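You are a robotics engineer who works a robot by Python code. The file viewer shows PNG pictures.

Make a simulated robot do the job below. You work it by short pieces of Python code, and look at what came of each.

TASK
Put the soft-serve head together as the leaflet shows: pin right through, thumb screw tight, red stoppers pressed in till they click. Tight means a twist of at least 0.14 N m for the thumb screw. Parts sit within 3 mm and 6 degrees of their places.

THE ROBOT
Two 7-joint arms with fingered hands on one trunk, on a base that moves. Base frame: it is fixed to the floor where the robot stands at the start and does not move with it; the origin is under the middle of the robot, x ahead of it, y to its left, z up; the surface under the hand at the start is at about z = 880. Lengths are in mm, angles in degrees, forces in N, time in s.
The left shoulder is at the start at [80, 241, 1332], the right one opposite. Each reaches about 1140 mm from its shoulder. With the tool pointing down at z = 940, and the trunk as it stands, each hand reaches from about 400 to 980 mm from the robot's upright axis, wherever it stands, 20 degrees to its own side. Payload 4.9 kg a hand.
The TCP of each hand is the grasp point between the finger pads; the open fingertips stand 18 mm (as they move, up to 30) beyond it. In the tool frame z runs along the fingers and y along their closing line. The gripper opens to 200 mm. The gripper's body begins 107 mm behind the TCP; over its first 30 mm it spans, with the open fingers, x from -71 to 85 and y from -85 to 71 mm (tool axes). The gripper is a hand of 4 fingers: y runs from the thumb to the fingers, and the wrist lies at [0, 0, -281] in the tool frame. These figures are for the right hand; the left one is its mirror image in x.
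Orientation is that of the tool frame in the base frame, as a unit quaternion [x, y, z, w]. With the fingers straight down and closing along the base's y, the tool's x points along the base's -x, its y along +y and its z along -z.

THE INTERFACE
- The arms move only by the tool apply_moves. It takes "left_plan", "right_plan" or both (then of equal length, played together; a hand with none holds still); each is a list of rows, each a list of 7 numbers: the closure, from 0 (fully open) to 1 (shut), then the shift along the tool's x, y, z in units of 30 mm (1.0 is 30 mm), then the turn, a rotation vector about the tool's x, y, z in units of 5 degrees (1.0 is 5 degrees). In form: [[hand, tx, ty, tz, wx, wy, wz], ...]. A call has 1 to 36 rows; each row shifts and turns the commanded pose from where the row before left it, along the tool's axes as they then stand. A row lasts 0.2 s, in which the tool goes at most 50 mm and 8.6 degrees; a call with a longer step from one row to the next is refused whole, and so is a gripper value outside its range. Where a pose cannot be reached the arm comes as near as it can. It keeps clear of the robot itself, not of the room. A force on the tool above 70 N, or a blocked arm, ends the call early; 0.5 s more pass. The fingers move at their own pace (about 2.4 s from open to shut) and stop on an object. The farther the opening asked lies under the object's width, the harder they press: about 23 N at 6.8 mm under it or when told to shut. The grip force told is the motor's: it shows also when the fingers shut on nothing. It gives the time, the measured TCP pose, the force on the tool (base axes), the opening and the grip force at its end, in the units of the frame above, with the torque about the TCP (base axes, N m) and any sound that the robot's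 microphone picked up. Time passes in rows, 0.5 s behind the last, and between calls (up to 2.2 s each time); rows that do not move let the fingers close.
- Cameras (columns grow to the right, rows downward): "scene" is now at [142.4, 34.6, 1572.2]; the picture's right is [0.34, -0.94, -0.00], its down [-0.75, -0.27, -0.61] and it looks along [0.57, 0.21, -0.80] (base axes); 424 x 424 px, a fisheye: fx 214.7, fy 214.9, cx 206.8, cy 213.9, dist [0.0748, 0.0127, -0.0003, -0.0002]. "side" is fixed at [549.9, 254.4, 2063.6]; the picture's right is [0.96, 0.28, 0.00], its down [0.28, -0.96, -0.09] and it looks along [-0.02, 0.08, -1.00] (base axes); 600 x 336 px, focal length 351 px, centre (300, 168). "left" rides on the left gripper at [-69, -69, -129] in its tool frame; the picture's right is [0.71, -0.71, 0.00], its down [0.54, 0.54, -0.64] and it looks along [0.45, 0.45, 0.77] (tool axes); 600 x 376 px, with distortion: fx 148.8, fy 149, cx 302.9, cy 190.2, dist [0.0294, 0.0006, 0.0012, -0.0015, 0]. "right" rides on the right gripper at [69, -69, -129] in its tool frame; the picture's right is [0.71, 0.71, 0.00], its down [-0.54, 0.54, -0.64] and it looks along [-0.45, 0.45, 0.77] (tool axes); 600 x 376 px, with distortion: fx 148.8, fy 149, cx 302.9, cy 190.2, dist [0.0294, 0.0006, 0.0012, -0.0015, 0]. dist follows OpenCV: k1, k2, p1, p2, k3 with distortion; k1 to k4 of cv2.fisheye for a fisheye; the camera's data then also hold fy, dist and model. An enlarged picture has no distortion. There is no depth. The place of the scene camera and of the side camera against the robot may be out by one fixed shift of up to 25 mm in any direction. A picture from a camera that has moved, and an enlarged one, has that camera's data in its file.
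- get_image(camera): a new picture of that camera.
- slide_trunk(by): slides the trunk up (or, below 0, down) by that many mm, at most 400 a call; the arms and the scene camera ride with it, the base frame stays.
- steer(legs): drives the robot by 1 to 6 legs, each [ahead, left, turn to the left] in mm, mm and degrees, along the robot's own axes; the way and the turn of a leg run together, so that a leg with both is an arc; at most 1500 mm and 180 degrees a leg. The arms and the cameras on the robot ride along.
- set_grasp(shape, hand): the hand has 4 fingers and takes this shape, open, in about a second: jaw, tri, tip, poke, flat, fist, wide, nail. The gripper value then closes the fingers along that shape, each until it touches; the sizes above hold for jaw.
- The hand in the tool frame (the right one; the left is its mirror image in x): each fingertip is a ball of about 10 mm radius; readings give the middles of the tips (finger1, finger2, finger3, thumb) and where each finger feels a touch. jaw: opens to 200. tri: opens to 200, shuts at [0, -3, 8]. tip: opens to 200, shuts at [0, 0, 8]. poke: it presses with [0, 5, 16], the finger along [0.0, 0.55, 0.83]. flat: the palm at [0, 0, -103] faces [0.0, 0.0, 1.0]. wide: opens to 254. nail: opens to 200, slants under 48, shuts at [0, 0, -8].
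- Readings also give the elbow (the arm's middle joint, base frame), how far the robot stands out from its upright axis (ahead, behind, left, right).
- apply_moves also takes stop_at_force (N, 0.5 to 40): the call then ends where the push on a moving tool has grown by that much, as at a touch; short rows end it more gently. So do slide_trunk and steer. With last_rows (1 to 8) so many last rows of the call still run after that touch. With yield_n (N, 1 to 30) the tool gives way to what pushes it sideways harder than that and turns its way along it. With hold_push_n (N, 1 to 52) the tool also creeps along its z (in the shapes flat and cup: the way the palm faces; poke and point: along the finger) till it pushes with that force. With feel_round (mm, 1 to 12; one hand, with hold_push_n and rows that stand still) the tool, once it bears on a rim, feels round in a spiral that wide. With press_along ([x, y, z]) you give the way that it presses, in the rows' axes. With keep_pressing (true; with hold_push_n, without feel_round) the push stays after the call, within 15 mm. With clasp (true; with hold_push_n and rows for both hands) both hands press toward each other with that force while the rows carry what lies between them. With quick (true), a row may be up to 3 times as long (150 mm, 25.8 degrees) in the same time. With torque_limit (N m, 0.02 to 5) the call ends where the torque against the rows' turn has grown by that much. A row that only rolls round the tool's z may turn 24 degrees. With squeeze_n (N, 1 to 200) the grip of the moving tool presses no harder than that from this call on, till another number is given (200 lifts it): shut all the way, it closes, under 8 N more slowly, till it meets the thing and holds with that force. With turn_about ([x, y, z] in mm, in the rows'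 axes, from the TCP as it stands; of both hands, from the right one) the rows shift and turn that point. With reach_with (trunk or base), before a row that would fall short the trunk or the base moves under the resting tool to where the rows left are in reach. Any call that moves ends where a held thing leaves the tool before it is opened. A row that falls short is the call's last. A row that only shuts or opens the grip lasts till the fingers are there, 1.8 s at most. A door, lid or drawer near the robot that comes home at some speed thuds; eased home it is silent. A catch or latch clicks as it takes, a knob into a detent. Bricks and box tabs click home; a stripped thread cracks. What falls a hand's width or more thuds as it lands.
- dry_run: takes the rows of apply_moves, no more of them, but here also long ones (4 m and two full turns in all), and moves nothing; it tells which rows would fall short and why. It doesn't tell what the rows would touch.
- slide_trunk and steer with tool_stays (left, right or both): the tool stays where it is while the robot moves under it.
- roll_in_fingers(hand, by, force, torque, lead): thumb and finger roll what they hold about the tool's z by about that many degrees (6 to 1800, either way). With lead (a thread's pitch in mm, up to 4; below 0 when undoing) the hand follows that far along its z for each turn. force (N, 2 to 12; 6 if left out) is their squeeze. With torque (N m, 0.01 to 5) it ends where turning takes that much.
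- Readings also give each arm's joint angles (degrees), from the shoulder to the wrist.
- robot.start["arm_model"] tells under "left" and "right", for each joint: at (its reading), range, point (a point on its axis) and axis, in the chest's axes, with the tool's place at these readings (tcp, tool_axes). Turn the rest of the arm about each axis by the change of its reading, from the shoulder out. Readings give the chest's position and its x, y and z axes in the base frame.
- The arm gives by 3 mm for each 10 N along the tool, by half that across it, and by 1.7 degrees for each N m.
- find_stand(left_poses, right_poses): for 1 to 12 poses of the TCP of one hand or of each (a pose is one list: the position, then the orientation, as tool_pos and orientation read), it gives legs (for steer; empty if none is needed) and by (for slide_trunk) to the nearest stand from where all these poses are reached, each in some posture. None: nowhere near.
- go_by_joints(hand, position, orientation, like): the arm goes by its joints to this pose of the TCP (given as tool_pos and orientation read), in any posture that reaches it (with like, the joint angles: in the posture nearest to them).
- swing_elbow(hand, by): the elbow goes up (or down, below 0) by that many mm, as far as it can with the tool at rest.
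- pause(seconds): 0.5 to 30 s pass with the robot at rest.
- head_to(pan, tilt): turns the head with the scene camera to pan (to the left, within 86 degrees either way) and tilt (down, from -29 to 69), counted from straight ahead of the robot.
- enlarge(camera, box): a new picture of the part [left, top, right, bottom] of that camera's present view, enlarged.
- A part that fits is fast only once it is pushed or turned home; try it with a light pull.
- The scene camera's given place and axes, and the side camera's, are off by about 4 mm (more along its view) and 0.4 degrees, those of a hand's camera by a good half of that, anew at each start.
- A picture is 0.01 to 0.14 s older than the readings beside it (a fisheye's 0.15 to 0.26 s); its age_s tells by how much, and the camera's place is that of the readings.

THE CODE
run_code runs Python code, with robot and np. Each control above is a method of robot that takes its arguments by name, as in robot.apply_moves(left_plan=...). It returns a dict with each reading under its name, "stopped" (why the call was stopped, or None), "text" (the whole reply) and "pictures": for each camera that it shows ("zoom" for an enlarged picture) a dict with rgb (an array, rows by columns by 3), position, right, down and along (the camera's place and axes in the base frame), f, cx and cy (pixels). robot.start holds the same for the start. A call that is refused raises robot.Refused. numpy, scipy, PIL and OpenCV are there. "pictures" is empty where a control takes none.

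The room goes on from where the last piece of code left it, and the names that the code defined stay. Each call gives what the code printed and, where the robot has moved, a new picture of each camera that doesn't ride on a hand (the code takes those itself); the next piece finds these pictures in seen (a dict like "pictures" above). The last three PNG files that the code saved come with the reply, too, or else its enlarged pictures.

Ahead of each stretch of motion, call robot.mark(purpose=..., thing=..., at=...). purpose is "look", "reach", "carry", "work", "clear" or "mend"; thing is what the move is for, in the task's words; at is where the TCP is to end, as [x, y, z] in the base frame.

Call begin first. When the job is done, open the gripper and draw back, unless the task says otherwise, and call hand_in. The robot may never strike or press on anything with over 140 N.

Request:
begin()

```text
The code runs in /workdir/runs/start0.
clock: 0.0
left_tool_pos: [93.2, 748.1, 1275.7]
left_orientation: [0.0, 1.0, 0.002, -0.001]
left_force: [-0.4, -0.3, -0.2]
left_torque: [-0.03, -0.01, 0.01]
left_finger_gap: 200.0
left_grip_force: 0.0
left_shape: jaw
left_fingertips: [[-109.4, -0.1, 8.2], [0.2, 109.4, 7.7], [110.1, 0.0, 8.8], [0.5, -110.3, 8.0]]
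left_joint angles: [34.7, 108.6, 73.5, 111.7, -113.0, -98.3, -60.6]
left_elbow: [405.0, 514.0, 1486.1]
right_tool_pos: [498.2, 19.6, 1276.0]
right_orientation: [-0.001, 1.0, -0.002, -0.001]
right_force: [0.5, -0.4, -0.6]
right_torque: [0.02, 0.03, 0.01]
right_finger_gap: 199.9
right_grip_force: 0.1
right_shape: jaw
right_fingertips: [[109.1, 0.5, 6.9], [0.2, 108.5, 8.9], [-109.2, -0.2, 7.6], [-0.3, -109.8, 7.6]]
right_joint angles: [19.0, 93.3, -60.0, 116.6, 106.6, -115.1, 12.0]
right_elbow: [515.1, -350.3, 1376.8]
trunk travel left (down, up): [-350.0, 490.0]
robot x, y, heading: [-2.5, 0.1, 0.2]
stands out: [618.0, 299.0, 869.0, 429.0]
chest position: [22.2, 2.1, 1334.3]
chest axes: [[0.9999, 0.0, -0.0167], [0.0, 1.0, -0.0021], [0.0167, 0.0021, 0.9999]]
head pan, tilt: [20.0, 51.8]
at 0 s; pictures: scene, side
```

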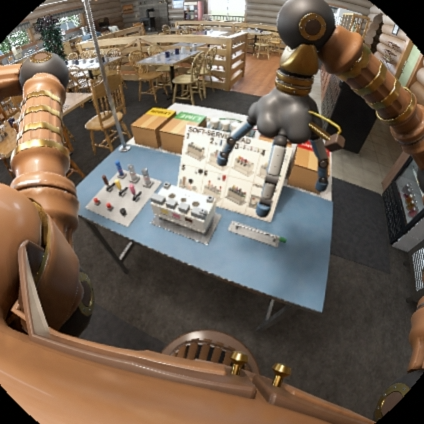

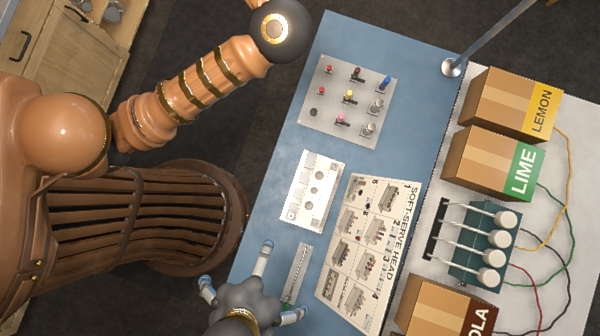

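```python
from PIL import Image
import cv2
def save(p,name,scale=1):
    im=Image.fromarray(np.asarray(p['rgb']).astype(np.uint8))
    if scale!=1: im=im.resize((int(im.width*scale),int(im.height*scale)),Image.LANCZOS)
    im.save(name)
def info(p):
    return {k:(np.round(v,4).tolist() if k!='rgb' and not isinstance(v,str) else (v if k!='rgb' else v.shape)) for k,v in p.items()}
print(robot.start.keys())
for k,p in robot.start['pictures'].items(): print(k,info(p))
z1=robot.enlarge(camera='scene',box=[175,115,295,235]); print(z1['text']); print(info(z1['pictures']['zoom']))
z2=robot.enlarge(camera='side',box=[290,170,450,336]); print(info(z2['pictures']['zoom']))
z3=robot.enlarge(camera='side',box=[290,45,405,160]); print(info(z3['pictures']['zoom']))
```

```text
dict_keys(['stopped', 'text', 'clock', 'left_tool_pos', 'left_orientation', 'left_force', 'left_torque', 'left_finger_gap', 'left_grip_force', 'left_shape', 'left_fingertips', 'left_joint angles', 'left_elbow', 'right_tool_pos', 'right_orientation', 'right_force', 'right_torque', 'right_finger_gap', 'right_grip_force', 'right_shape', 'right_fingertips', 'right_joint angles', 'right_elbow', 'trunk travel left (down, up)', 'robot x, y, heading', 'stands out', 'chest position', 'chest axes', 'head pan, tilt', 'pictures', 'arm_model'])
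scene {'position': [142.4, 34.6, 1572.2], 'right': [0.3414, -0.9399, -0.0038], 'down': [-0.7485, -0.2694, -0.6059], 'along': [0.5685, 0.2096, -0.7955], 'f': 214.7, 'cx': 206.8, 'cy': 213.9, 'fy': 214.9, 'dist': [0.0748, 0.0127, -0.0003, -0.0002], 'model': 'fisheye', 'age_s': 0.227, 'rgb': (424, 424, 3)}
right {'position': [428.4, -48.8, 1405.8], 'right': [-0.7071, 0.7071, -0.0029], 'down': [0.5411, 0.5436, 0.6416], 'along': [0.4553, 0.4521, -0.767], 'f': 148.8, 'cx': 302.9, 'cy': 190.2, 'fy': 149.0, 'dist': [0.0294, 0.0006, 0.0012, -0.0015, 0.0], 'model': 'radial', 'age_s': 0.023, 'rgb': (376, 600, 3)}
left {'position': [161.9, 679.1, 1405.1], 'right': [-0.7084, -0.7058, 0.0011], 'down': [-0.5398, 0.5427, 0.6434], 'along': [-0.4547, 0.4553, -0.7655], 'f': 148.8, 'cx': 302.9, 'cy': 190.2, 'fy': 149.0, 'dist': [0.0294, 0.0006, 0.0012, -0.0015, 0.0], 'model': 'radial', 'age_s': 0.046, 'rgb': (376, 600, 3)}
side {'position': [549.9, 254.4, 2063.6], 'right': [0.9609, 0.2767, 0.0], 'down': [0.2757, -0.9573, -0.0876], 'along': [-0.0243, 0.0842, -0.9962], 'f': 351.0, 'cx': 300.0, 'cy': 168.0, 'age_s': 0.05, 'rgb': (336, 600, 3)}
3.22 times; it has an f, cx and cy of its own
{'position': [142.4, 34.6, 1572.2], 'right': [0.3414, -0.9399, -0.0038], 'down': [-0.7485, -0.2694, -0.6059], 'along': [0.5685, 0.2096, -0.7955], 'f': 691.8, 'cx': 108.7, 'cy': 352.7, 'age_s': 0.227, 'rgb': (424, 424, 3)}
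{'position': [549.9, 254.4, 2063.6], 'right': [0.9609, 0.2767, 0.0], 'down': [0.2757, -0.9573, -0.0876], 'along': [-0.0243, 0.0842, -0.9962], 'f': 710.5, 'cx': 158.3, 'cy': -4.0, 'age_s': 0.05, 'rgb': (336, 600, 3)}
{'position': [549.9, 254.4, 2063.6], 'right': [0.9609, 0.2767, 0.0], 'down': [0.2757, -0.9573, -0.0876], 'along': [-0.0243, 0.0842, -0.9962], 'f': 1025.6, 'cx': 161.2, 'cy': 359.4, 'age_s': 0.05, 'rgb': (336, 600, 3)}
at 0 s; pictures: 002_zoom.png, 003_zoom.png, 004_zoom.png
```

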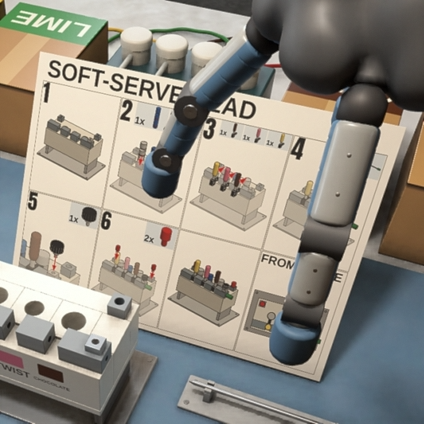

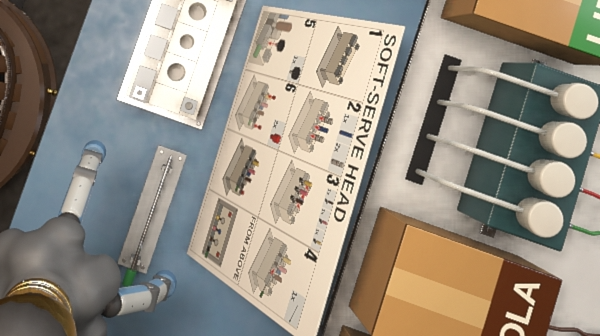

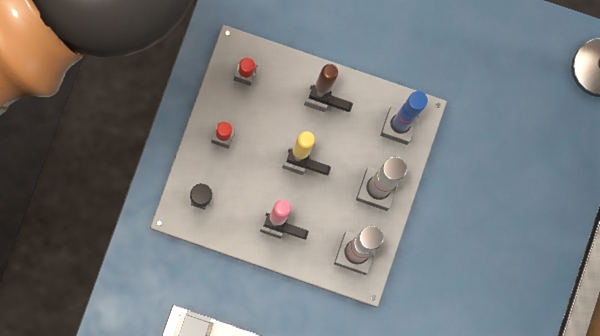

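```python
def zoom(cam,box):
    return robot.enlarge(camera=cam,box=list(box))['pictures']['zoom']
def mosaic(ps,name,cols=2,scale=1):
    ims=[np.asarray(p['rgb'] if isinstance(p,dict) else p).astype(np.uint8) for p in ps]
    h=max(i.shape[0] for i in ims); w=max(i.shape[1] for i in ims)
    rows=(len(ims)+cols-1)//cols
    out=np.zeros((rows*h,cols*w,3),np.uint8)
    for k,i in enumerate(ims): out[(k//cols)*h:(k//cols)*h+i.shape[0],(k%cols)*w:(k%cols)*w+i.shape[1]]=i
    im=Image.fromarray(out)
    if scale!=1: im=im.resize((int(im.width*scale),int(im.height*scale)),Image.LANCZOS)
    im.save(name)
ps=[zoom('side',b) for b in ([335,170,425,226],[325,212,415,268],[315,250,405,306],[312,280,402,336])]
mosaic([np.rot90(p['rgb']) for p in ps],'a.png',4,1.3)
ps=[zoom('scene',b) for b in ([178,125,233,180],[215,130,270,185],[175,160,230,215],[220,165,275,220])]
mosaic(ps,'b.png',2,1.5)
ps=[zoom('scene',b) for b in ([80,155,170,245],[145,175,225,255],[220,200,295,275],[245,135,305,195])]
mosaic(ps,'c.png',2,1.5)
```

```text
at 0 s; pictures: a.png, b.png, c.png
```

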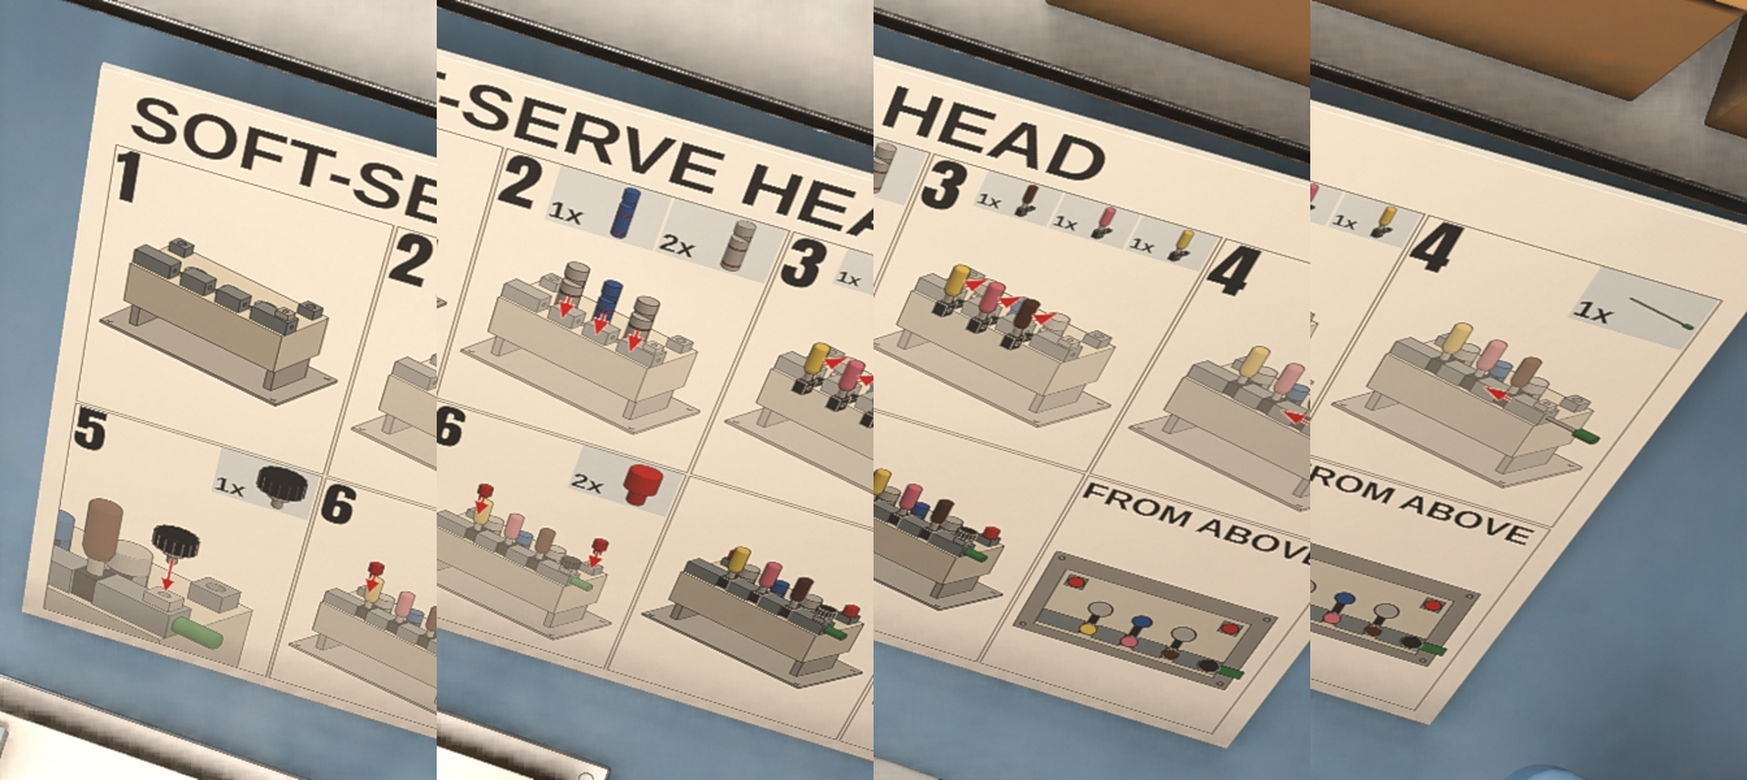

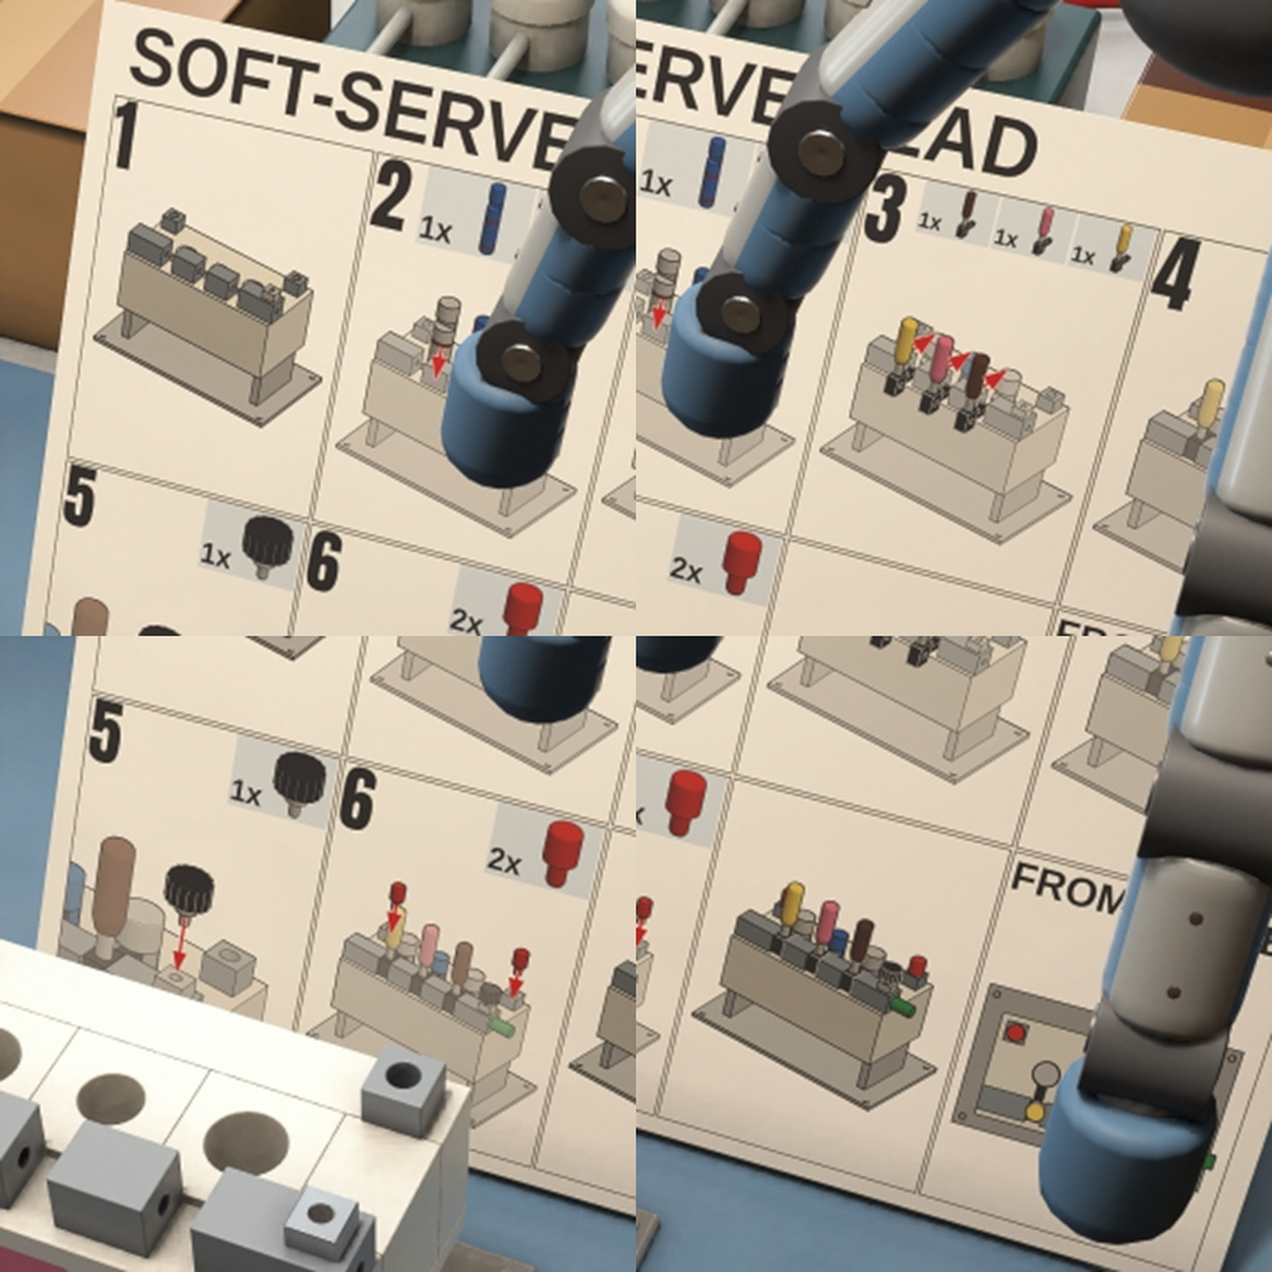

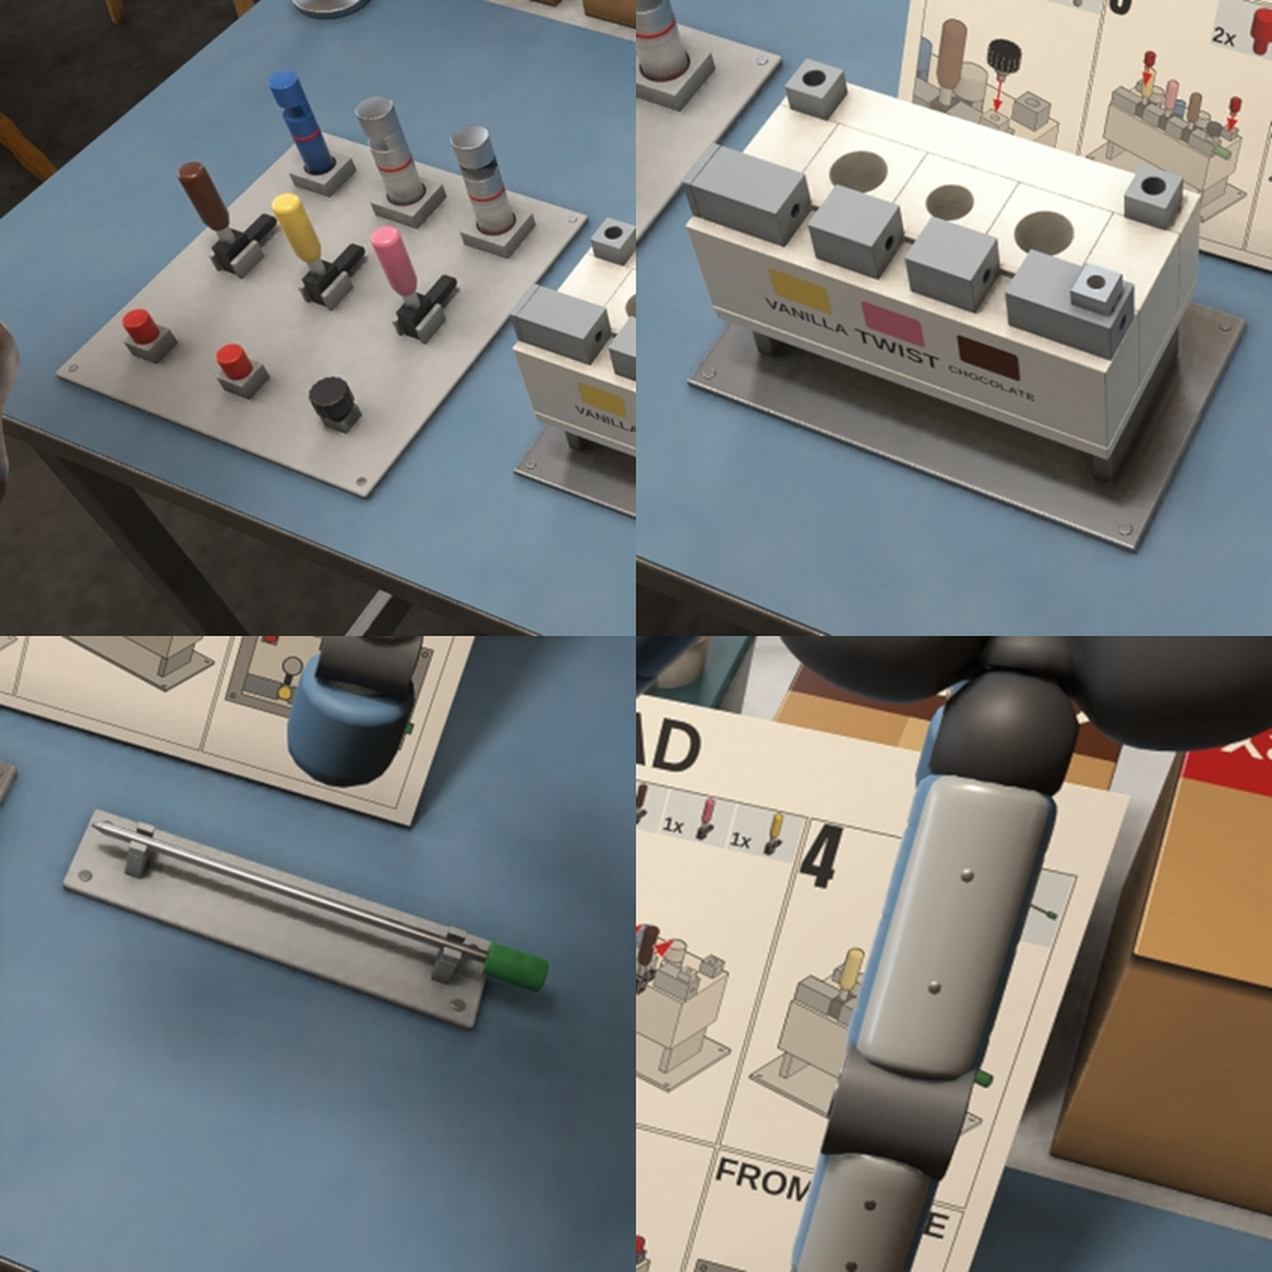

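```python
ps=[zoom('scene',b) for b in ([108,158,143,193],[128,163,163,198],[95,170,130,205],[115,178,150,213])]
for p in ps: print(p['f'])
mosaic(ps,'a.png',2,1.8)
ps=[zoom('side',b) for b in ([355,68,405,96],[350,92,400,120],[345,116,395,144],[330,60,380,88],[322,84,372,112],[315,106,365,134])]
for p in ps: print(p['f'])
mosaic(ps,'b.png',2,1.4)
ps=[zoom('side',b) for b in ([360,212,420,246],[350,245,410,279],[340,280,400,314],[322,232,382,266],[312,262,372,296],[335,172,395,206])]
mosaic([np.rot90(p['rgb']) for p in ps],'c.png',3,1.5)
```

```text
1581.7
1581.7
1581.7
1581.7
4212.4
4212.4
4212.4
4212.4
4212.4
4212.4
at 0 s; pictures: a.png, b.png, c.png
```

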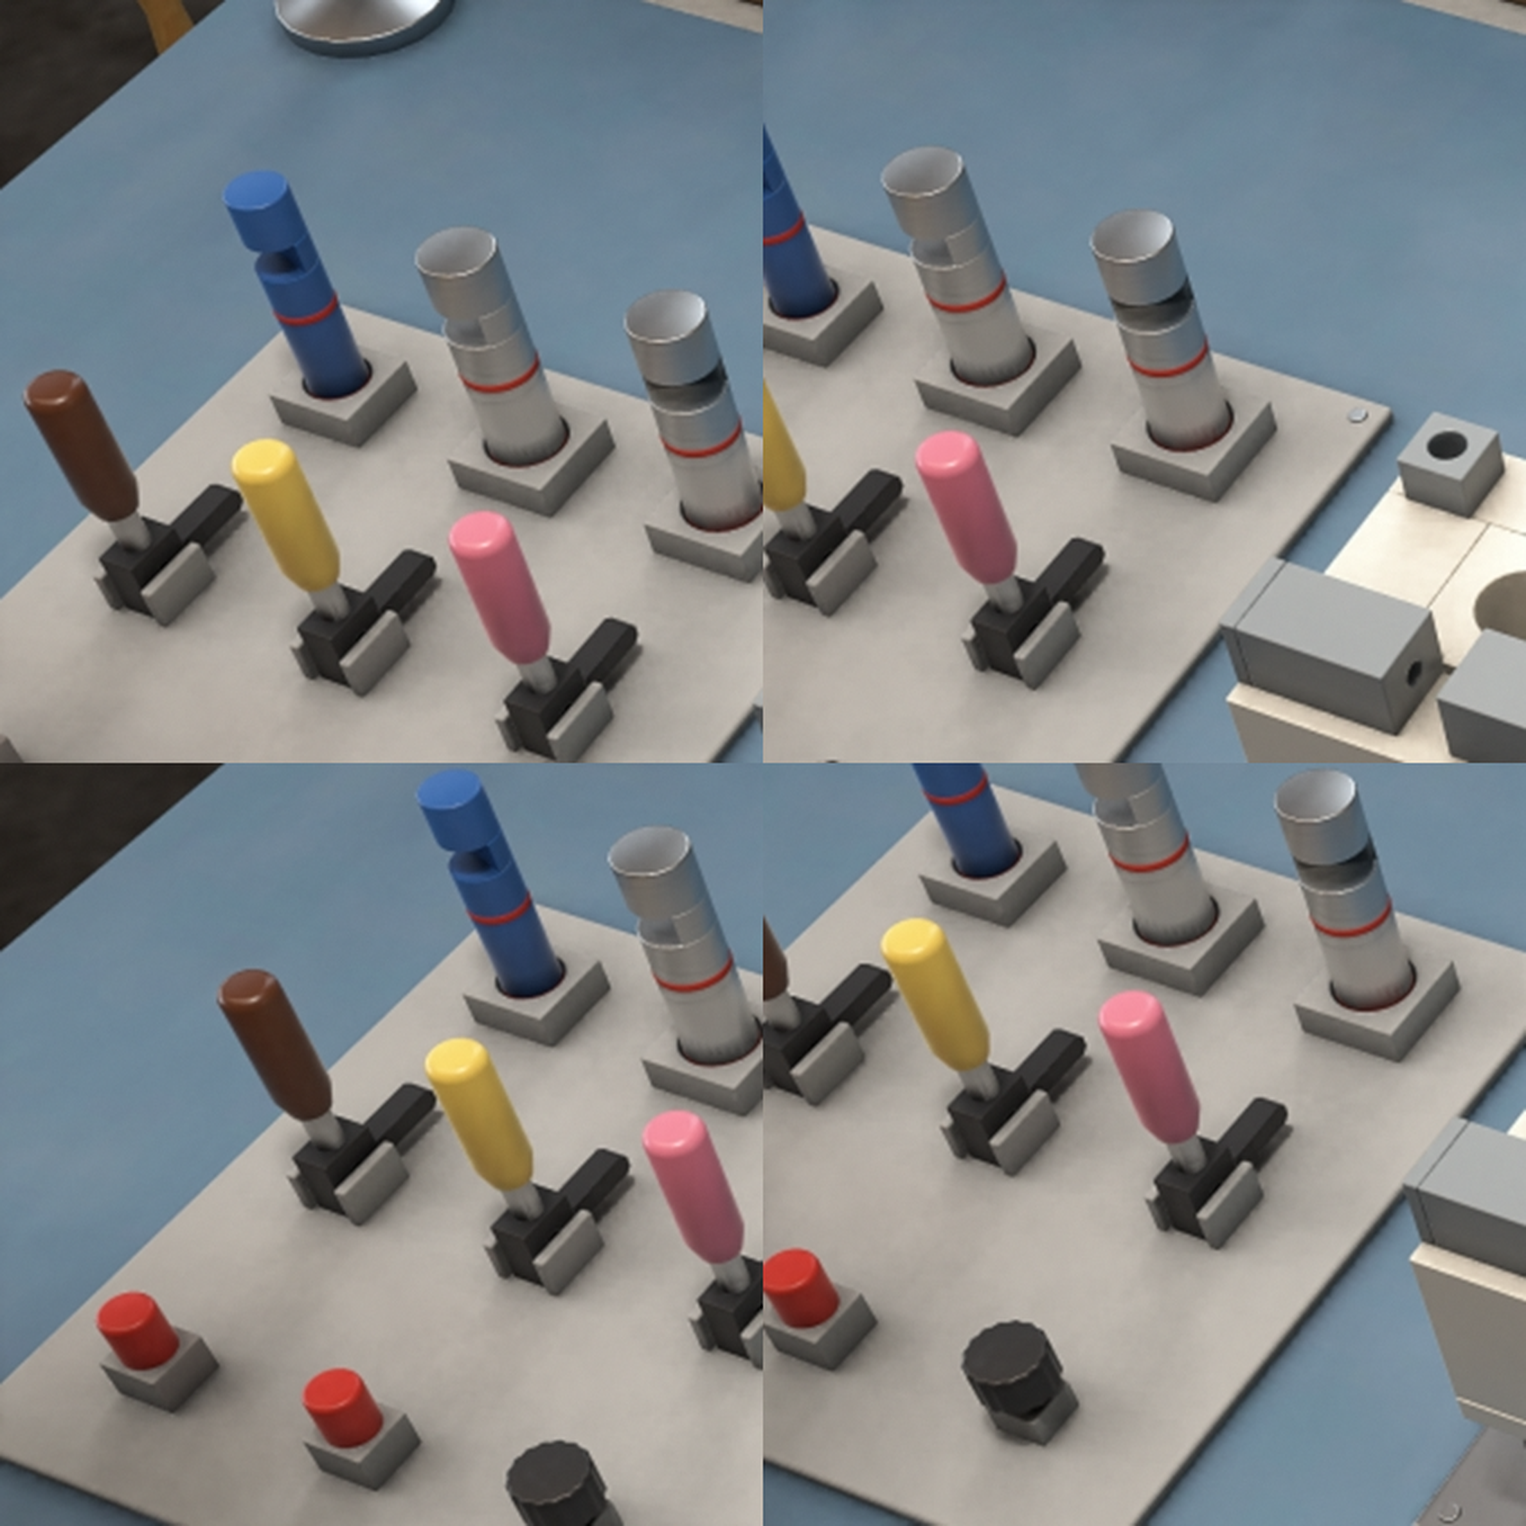

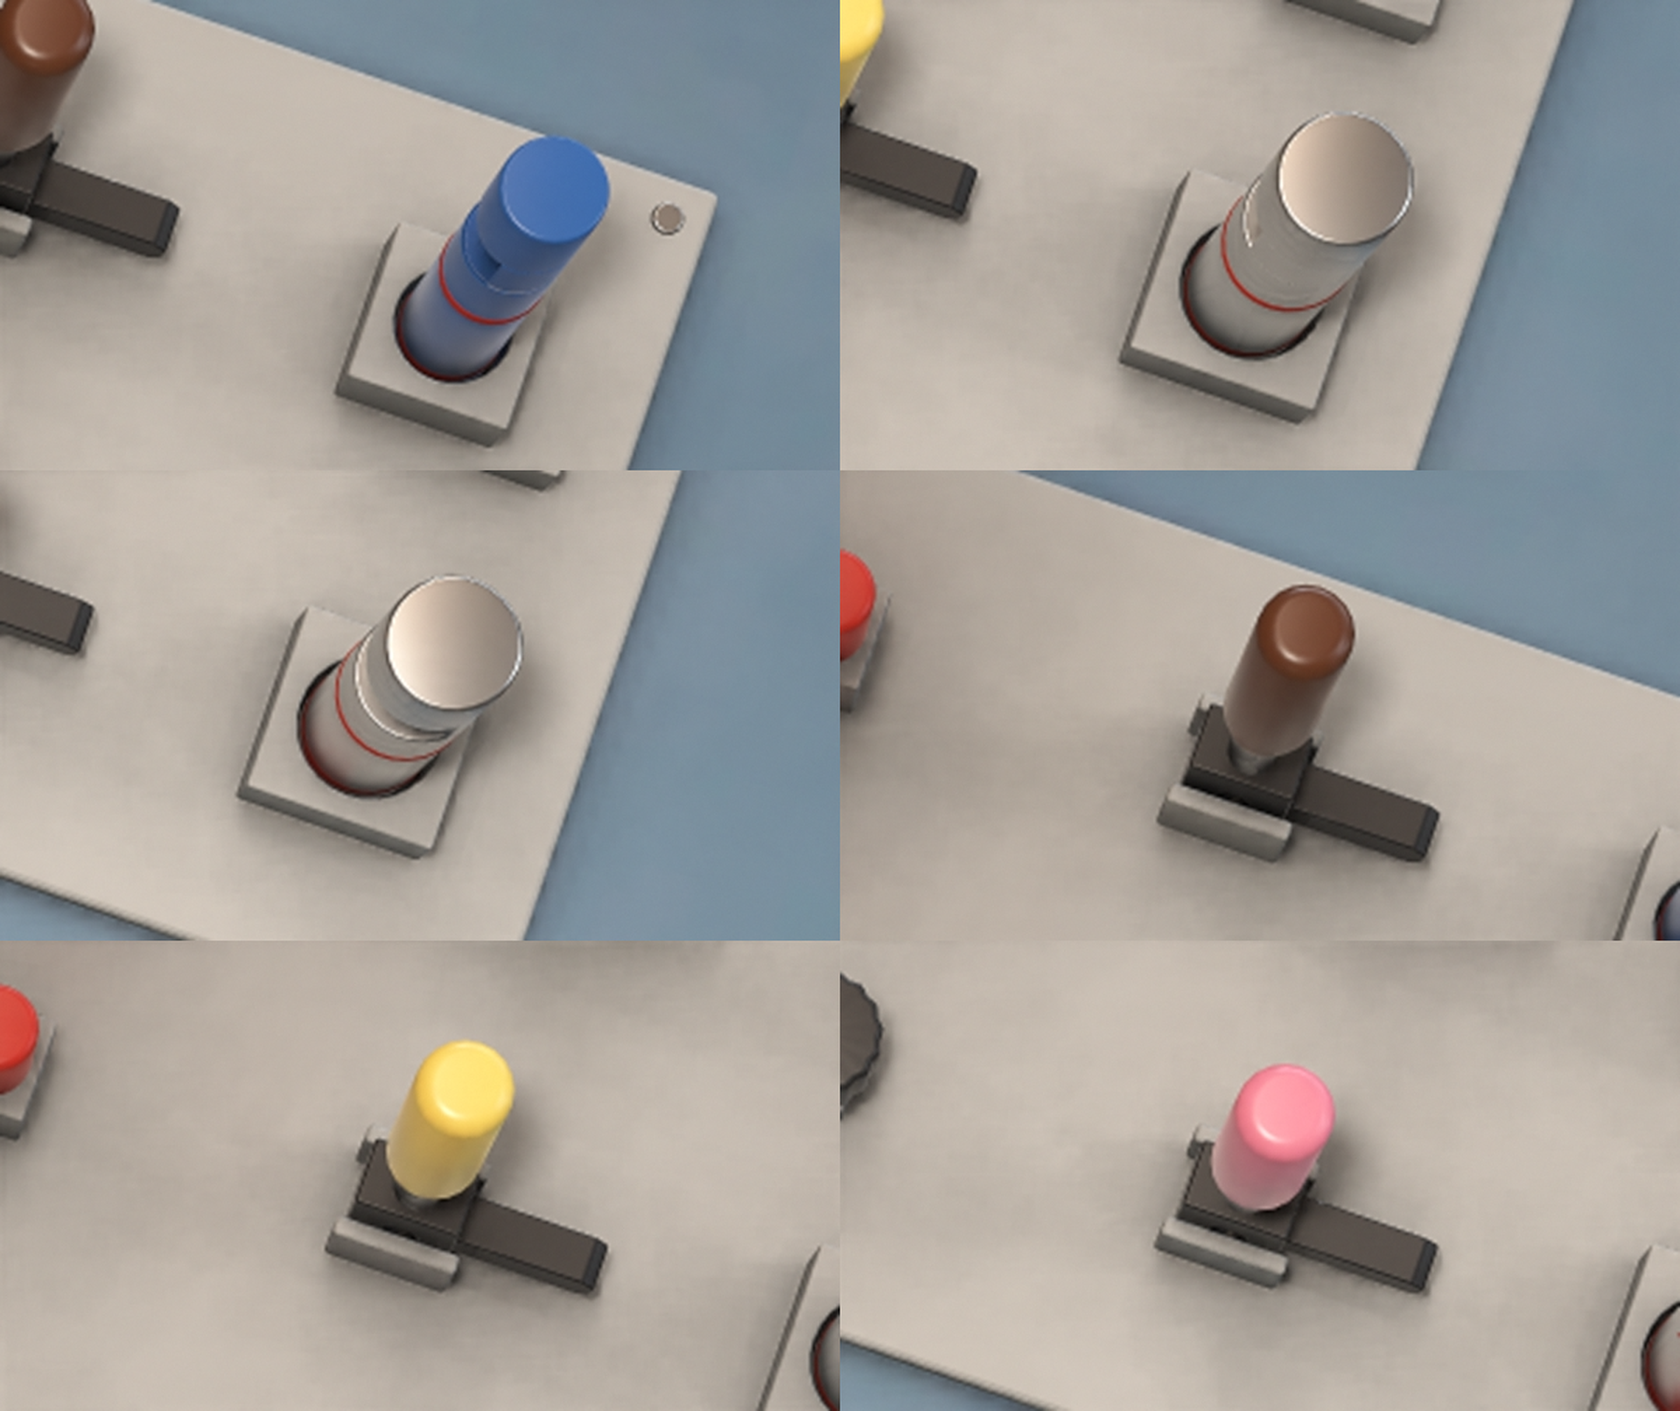

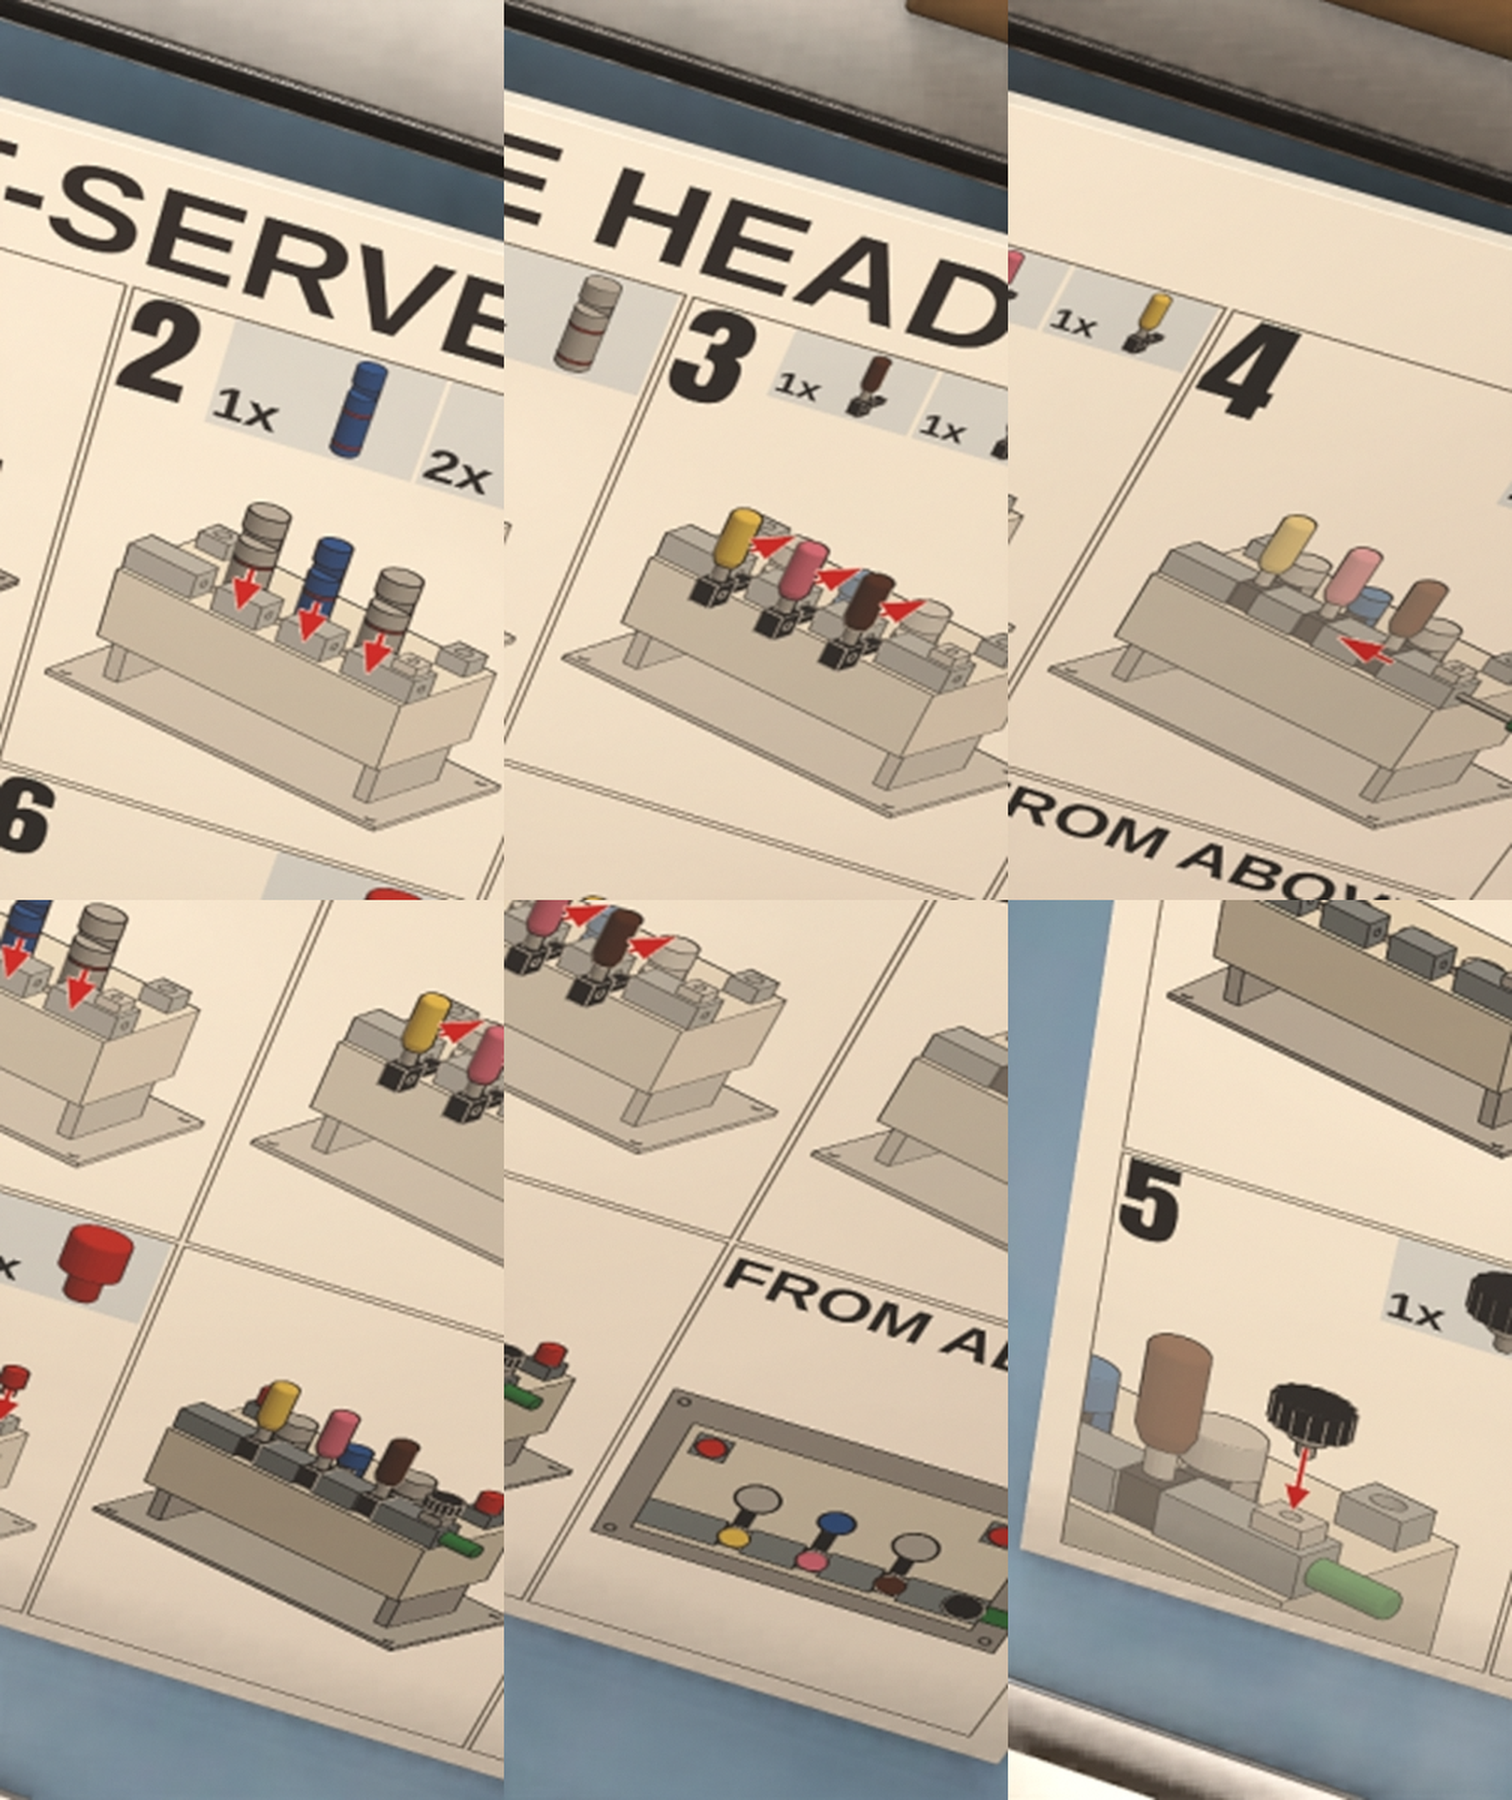

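```python
R0=robot.get_image(camera='right')['pictures']['right']; L0=robot.get_image(camera='left')['pictures']['left']
print(info(R0)); print(info(L0))
mosaic([R0,L0],'a.png',1,2)
print(robot.start['arm_model'])
ps=[zoom('side',b) for b in ([280,145,350,185],[275,170,345,210],[270,195,340,235],[270,235,330,269],[265,270,335,310])]
mosaic(ps,'b.png',2,1.4)
ps=[zoom('scene',b) for b in ([148,178,188,218],[180,188,220,228],[150,200,190,240],[182,210,222,250])]
mosaic(ps,'c.png',2,1.8)
```

```text
{'position': [428.4, -48.8, 1405.8], 'right': [-0.7071, 0.7071, -0.0029], 'down': [0.5411, 0.5436, 0.6416], 'along': [0.4553, 0.4521, -0.767], 'f': 148.8, 'cx': 302.9, 'cy': 190.2, 'fy': 149.0, 'dist': [0.0294, 0.0006, 0.0012, -0.0015, 0.0], 'model': 'radial', 'age_s': 0.023, 'rgb': (376, 600, 3)}
{'position': [161.9, 679.1, 1405.1], 'right': [-0.7084, -0.7058, 0.0011], 'down': [-0.5398, 0.5427, 0.6434], 'along': [-0.4547, 0.4553, -0.7655], 'f': 148.8, 'cx': 302.9, 'cy': 190.2, 'fy': 149.0, 'dist': [0.0294, 0.0006, 0.0012, -0.0015, 0.0], 'model': 'radial', 'age_s': 0.046, 'rgb': (376, 600, 3)}
{'left': {'at': [34.67, 108.64, 73.48, 111.65, -112.99, -98.3, -60.58], 'range': [[-107.0, 107.0], [-66.0, 124.0], [-147.0, 147.0], [2.0, 147.0], [-164.0, 164.0], [-115.0, 115.0], [-172.0, 172.0]], 'point': [[55.9, 237.9, 110.1], [57.7, 238.2, -0.2], [161.5, 310.4, 44.6], [377.9, 509.4, 159.8], [283.8, 605.5, 192.4], [40.7, 741.8, 225.8], [42.9, 742.2, 155.8]], 'axis': [[-0.0167, -0.0021, 0.9999], [0.5687, -0.8225, 0.0078], [-0.7739, -0.5383, -0.3338], [-0.1055, -0.41, 0.9059], [0.866, -0.4857, -0.119], [0.4912, 0.8708, 0.0202], [-0.0322, -0.0051, 0.9995]], 'slides': [False, False, False, False, False, False, False], 'tcp': [49.7, 743.2, -54.8], 'tool_axes': [[-0.9995, 0.0004, -0.0322], [0.0002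, 1.0, 0.0051], [0.0322, 0.0051, -0.9995]]}, 'right': {'at': [19.02, 93.31, -60.04, 116.6, 106.63, -115.1, 11.97], 'range': [[-107.0, 107.0], [-66.0, 124.0], [-147.0, 147.0], [2.0, 147.0], [-164.0, 164.0], [-115.0, 115.0], [-172.0, 172.0]], 'point': [[55.9, -243.9, 109.1], [57.7, -243.7, -1.2], [184.2, -287.4, 8.5], [489.5, -355.0, 52.2], [502.4, -234.8, 119.6], [445.8, 13.8, 237.0], [448.1, 13.9, 167.1]], 'axis': [[0.0167, 0.0021, -0.9999], [-0.3258, -0.9454, -0.0074], [0.9427, -0.3255, 0.0728], [-0.2245, -0.4577, 0.8603], [-0.2016, 0.8856, 0.4185], [0.9778, 0.2071, 0.0327], [0.0332, 0.0009, -0.9994]], 'slides': [False, False, False, False, False, False, False], 'tcp': [455.1, 14.1, -43.5], 'tool_axes': [[-0.9994, 0.0002, -0.0332], [0.0002, 1.0, 0.0009], [0.0332, 0.0009, -0.9994]]}}
at 0 s; pictures: a.png, b.png, c.png
```

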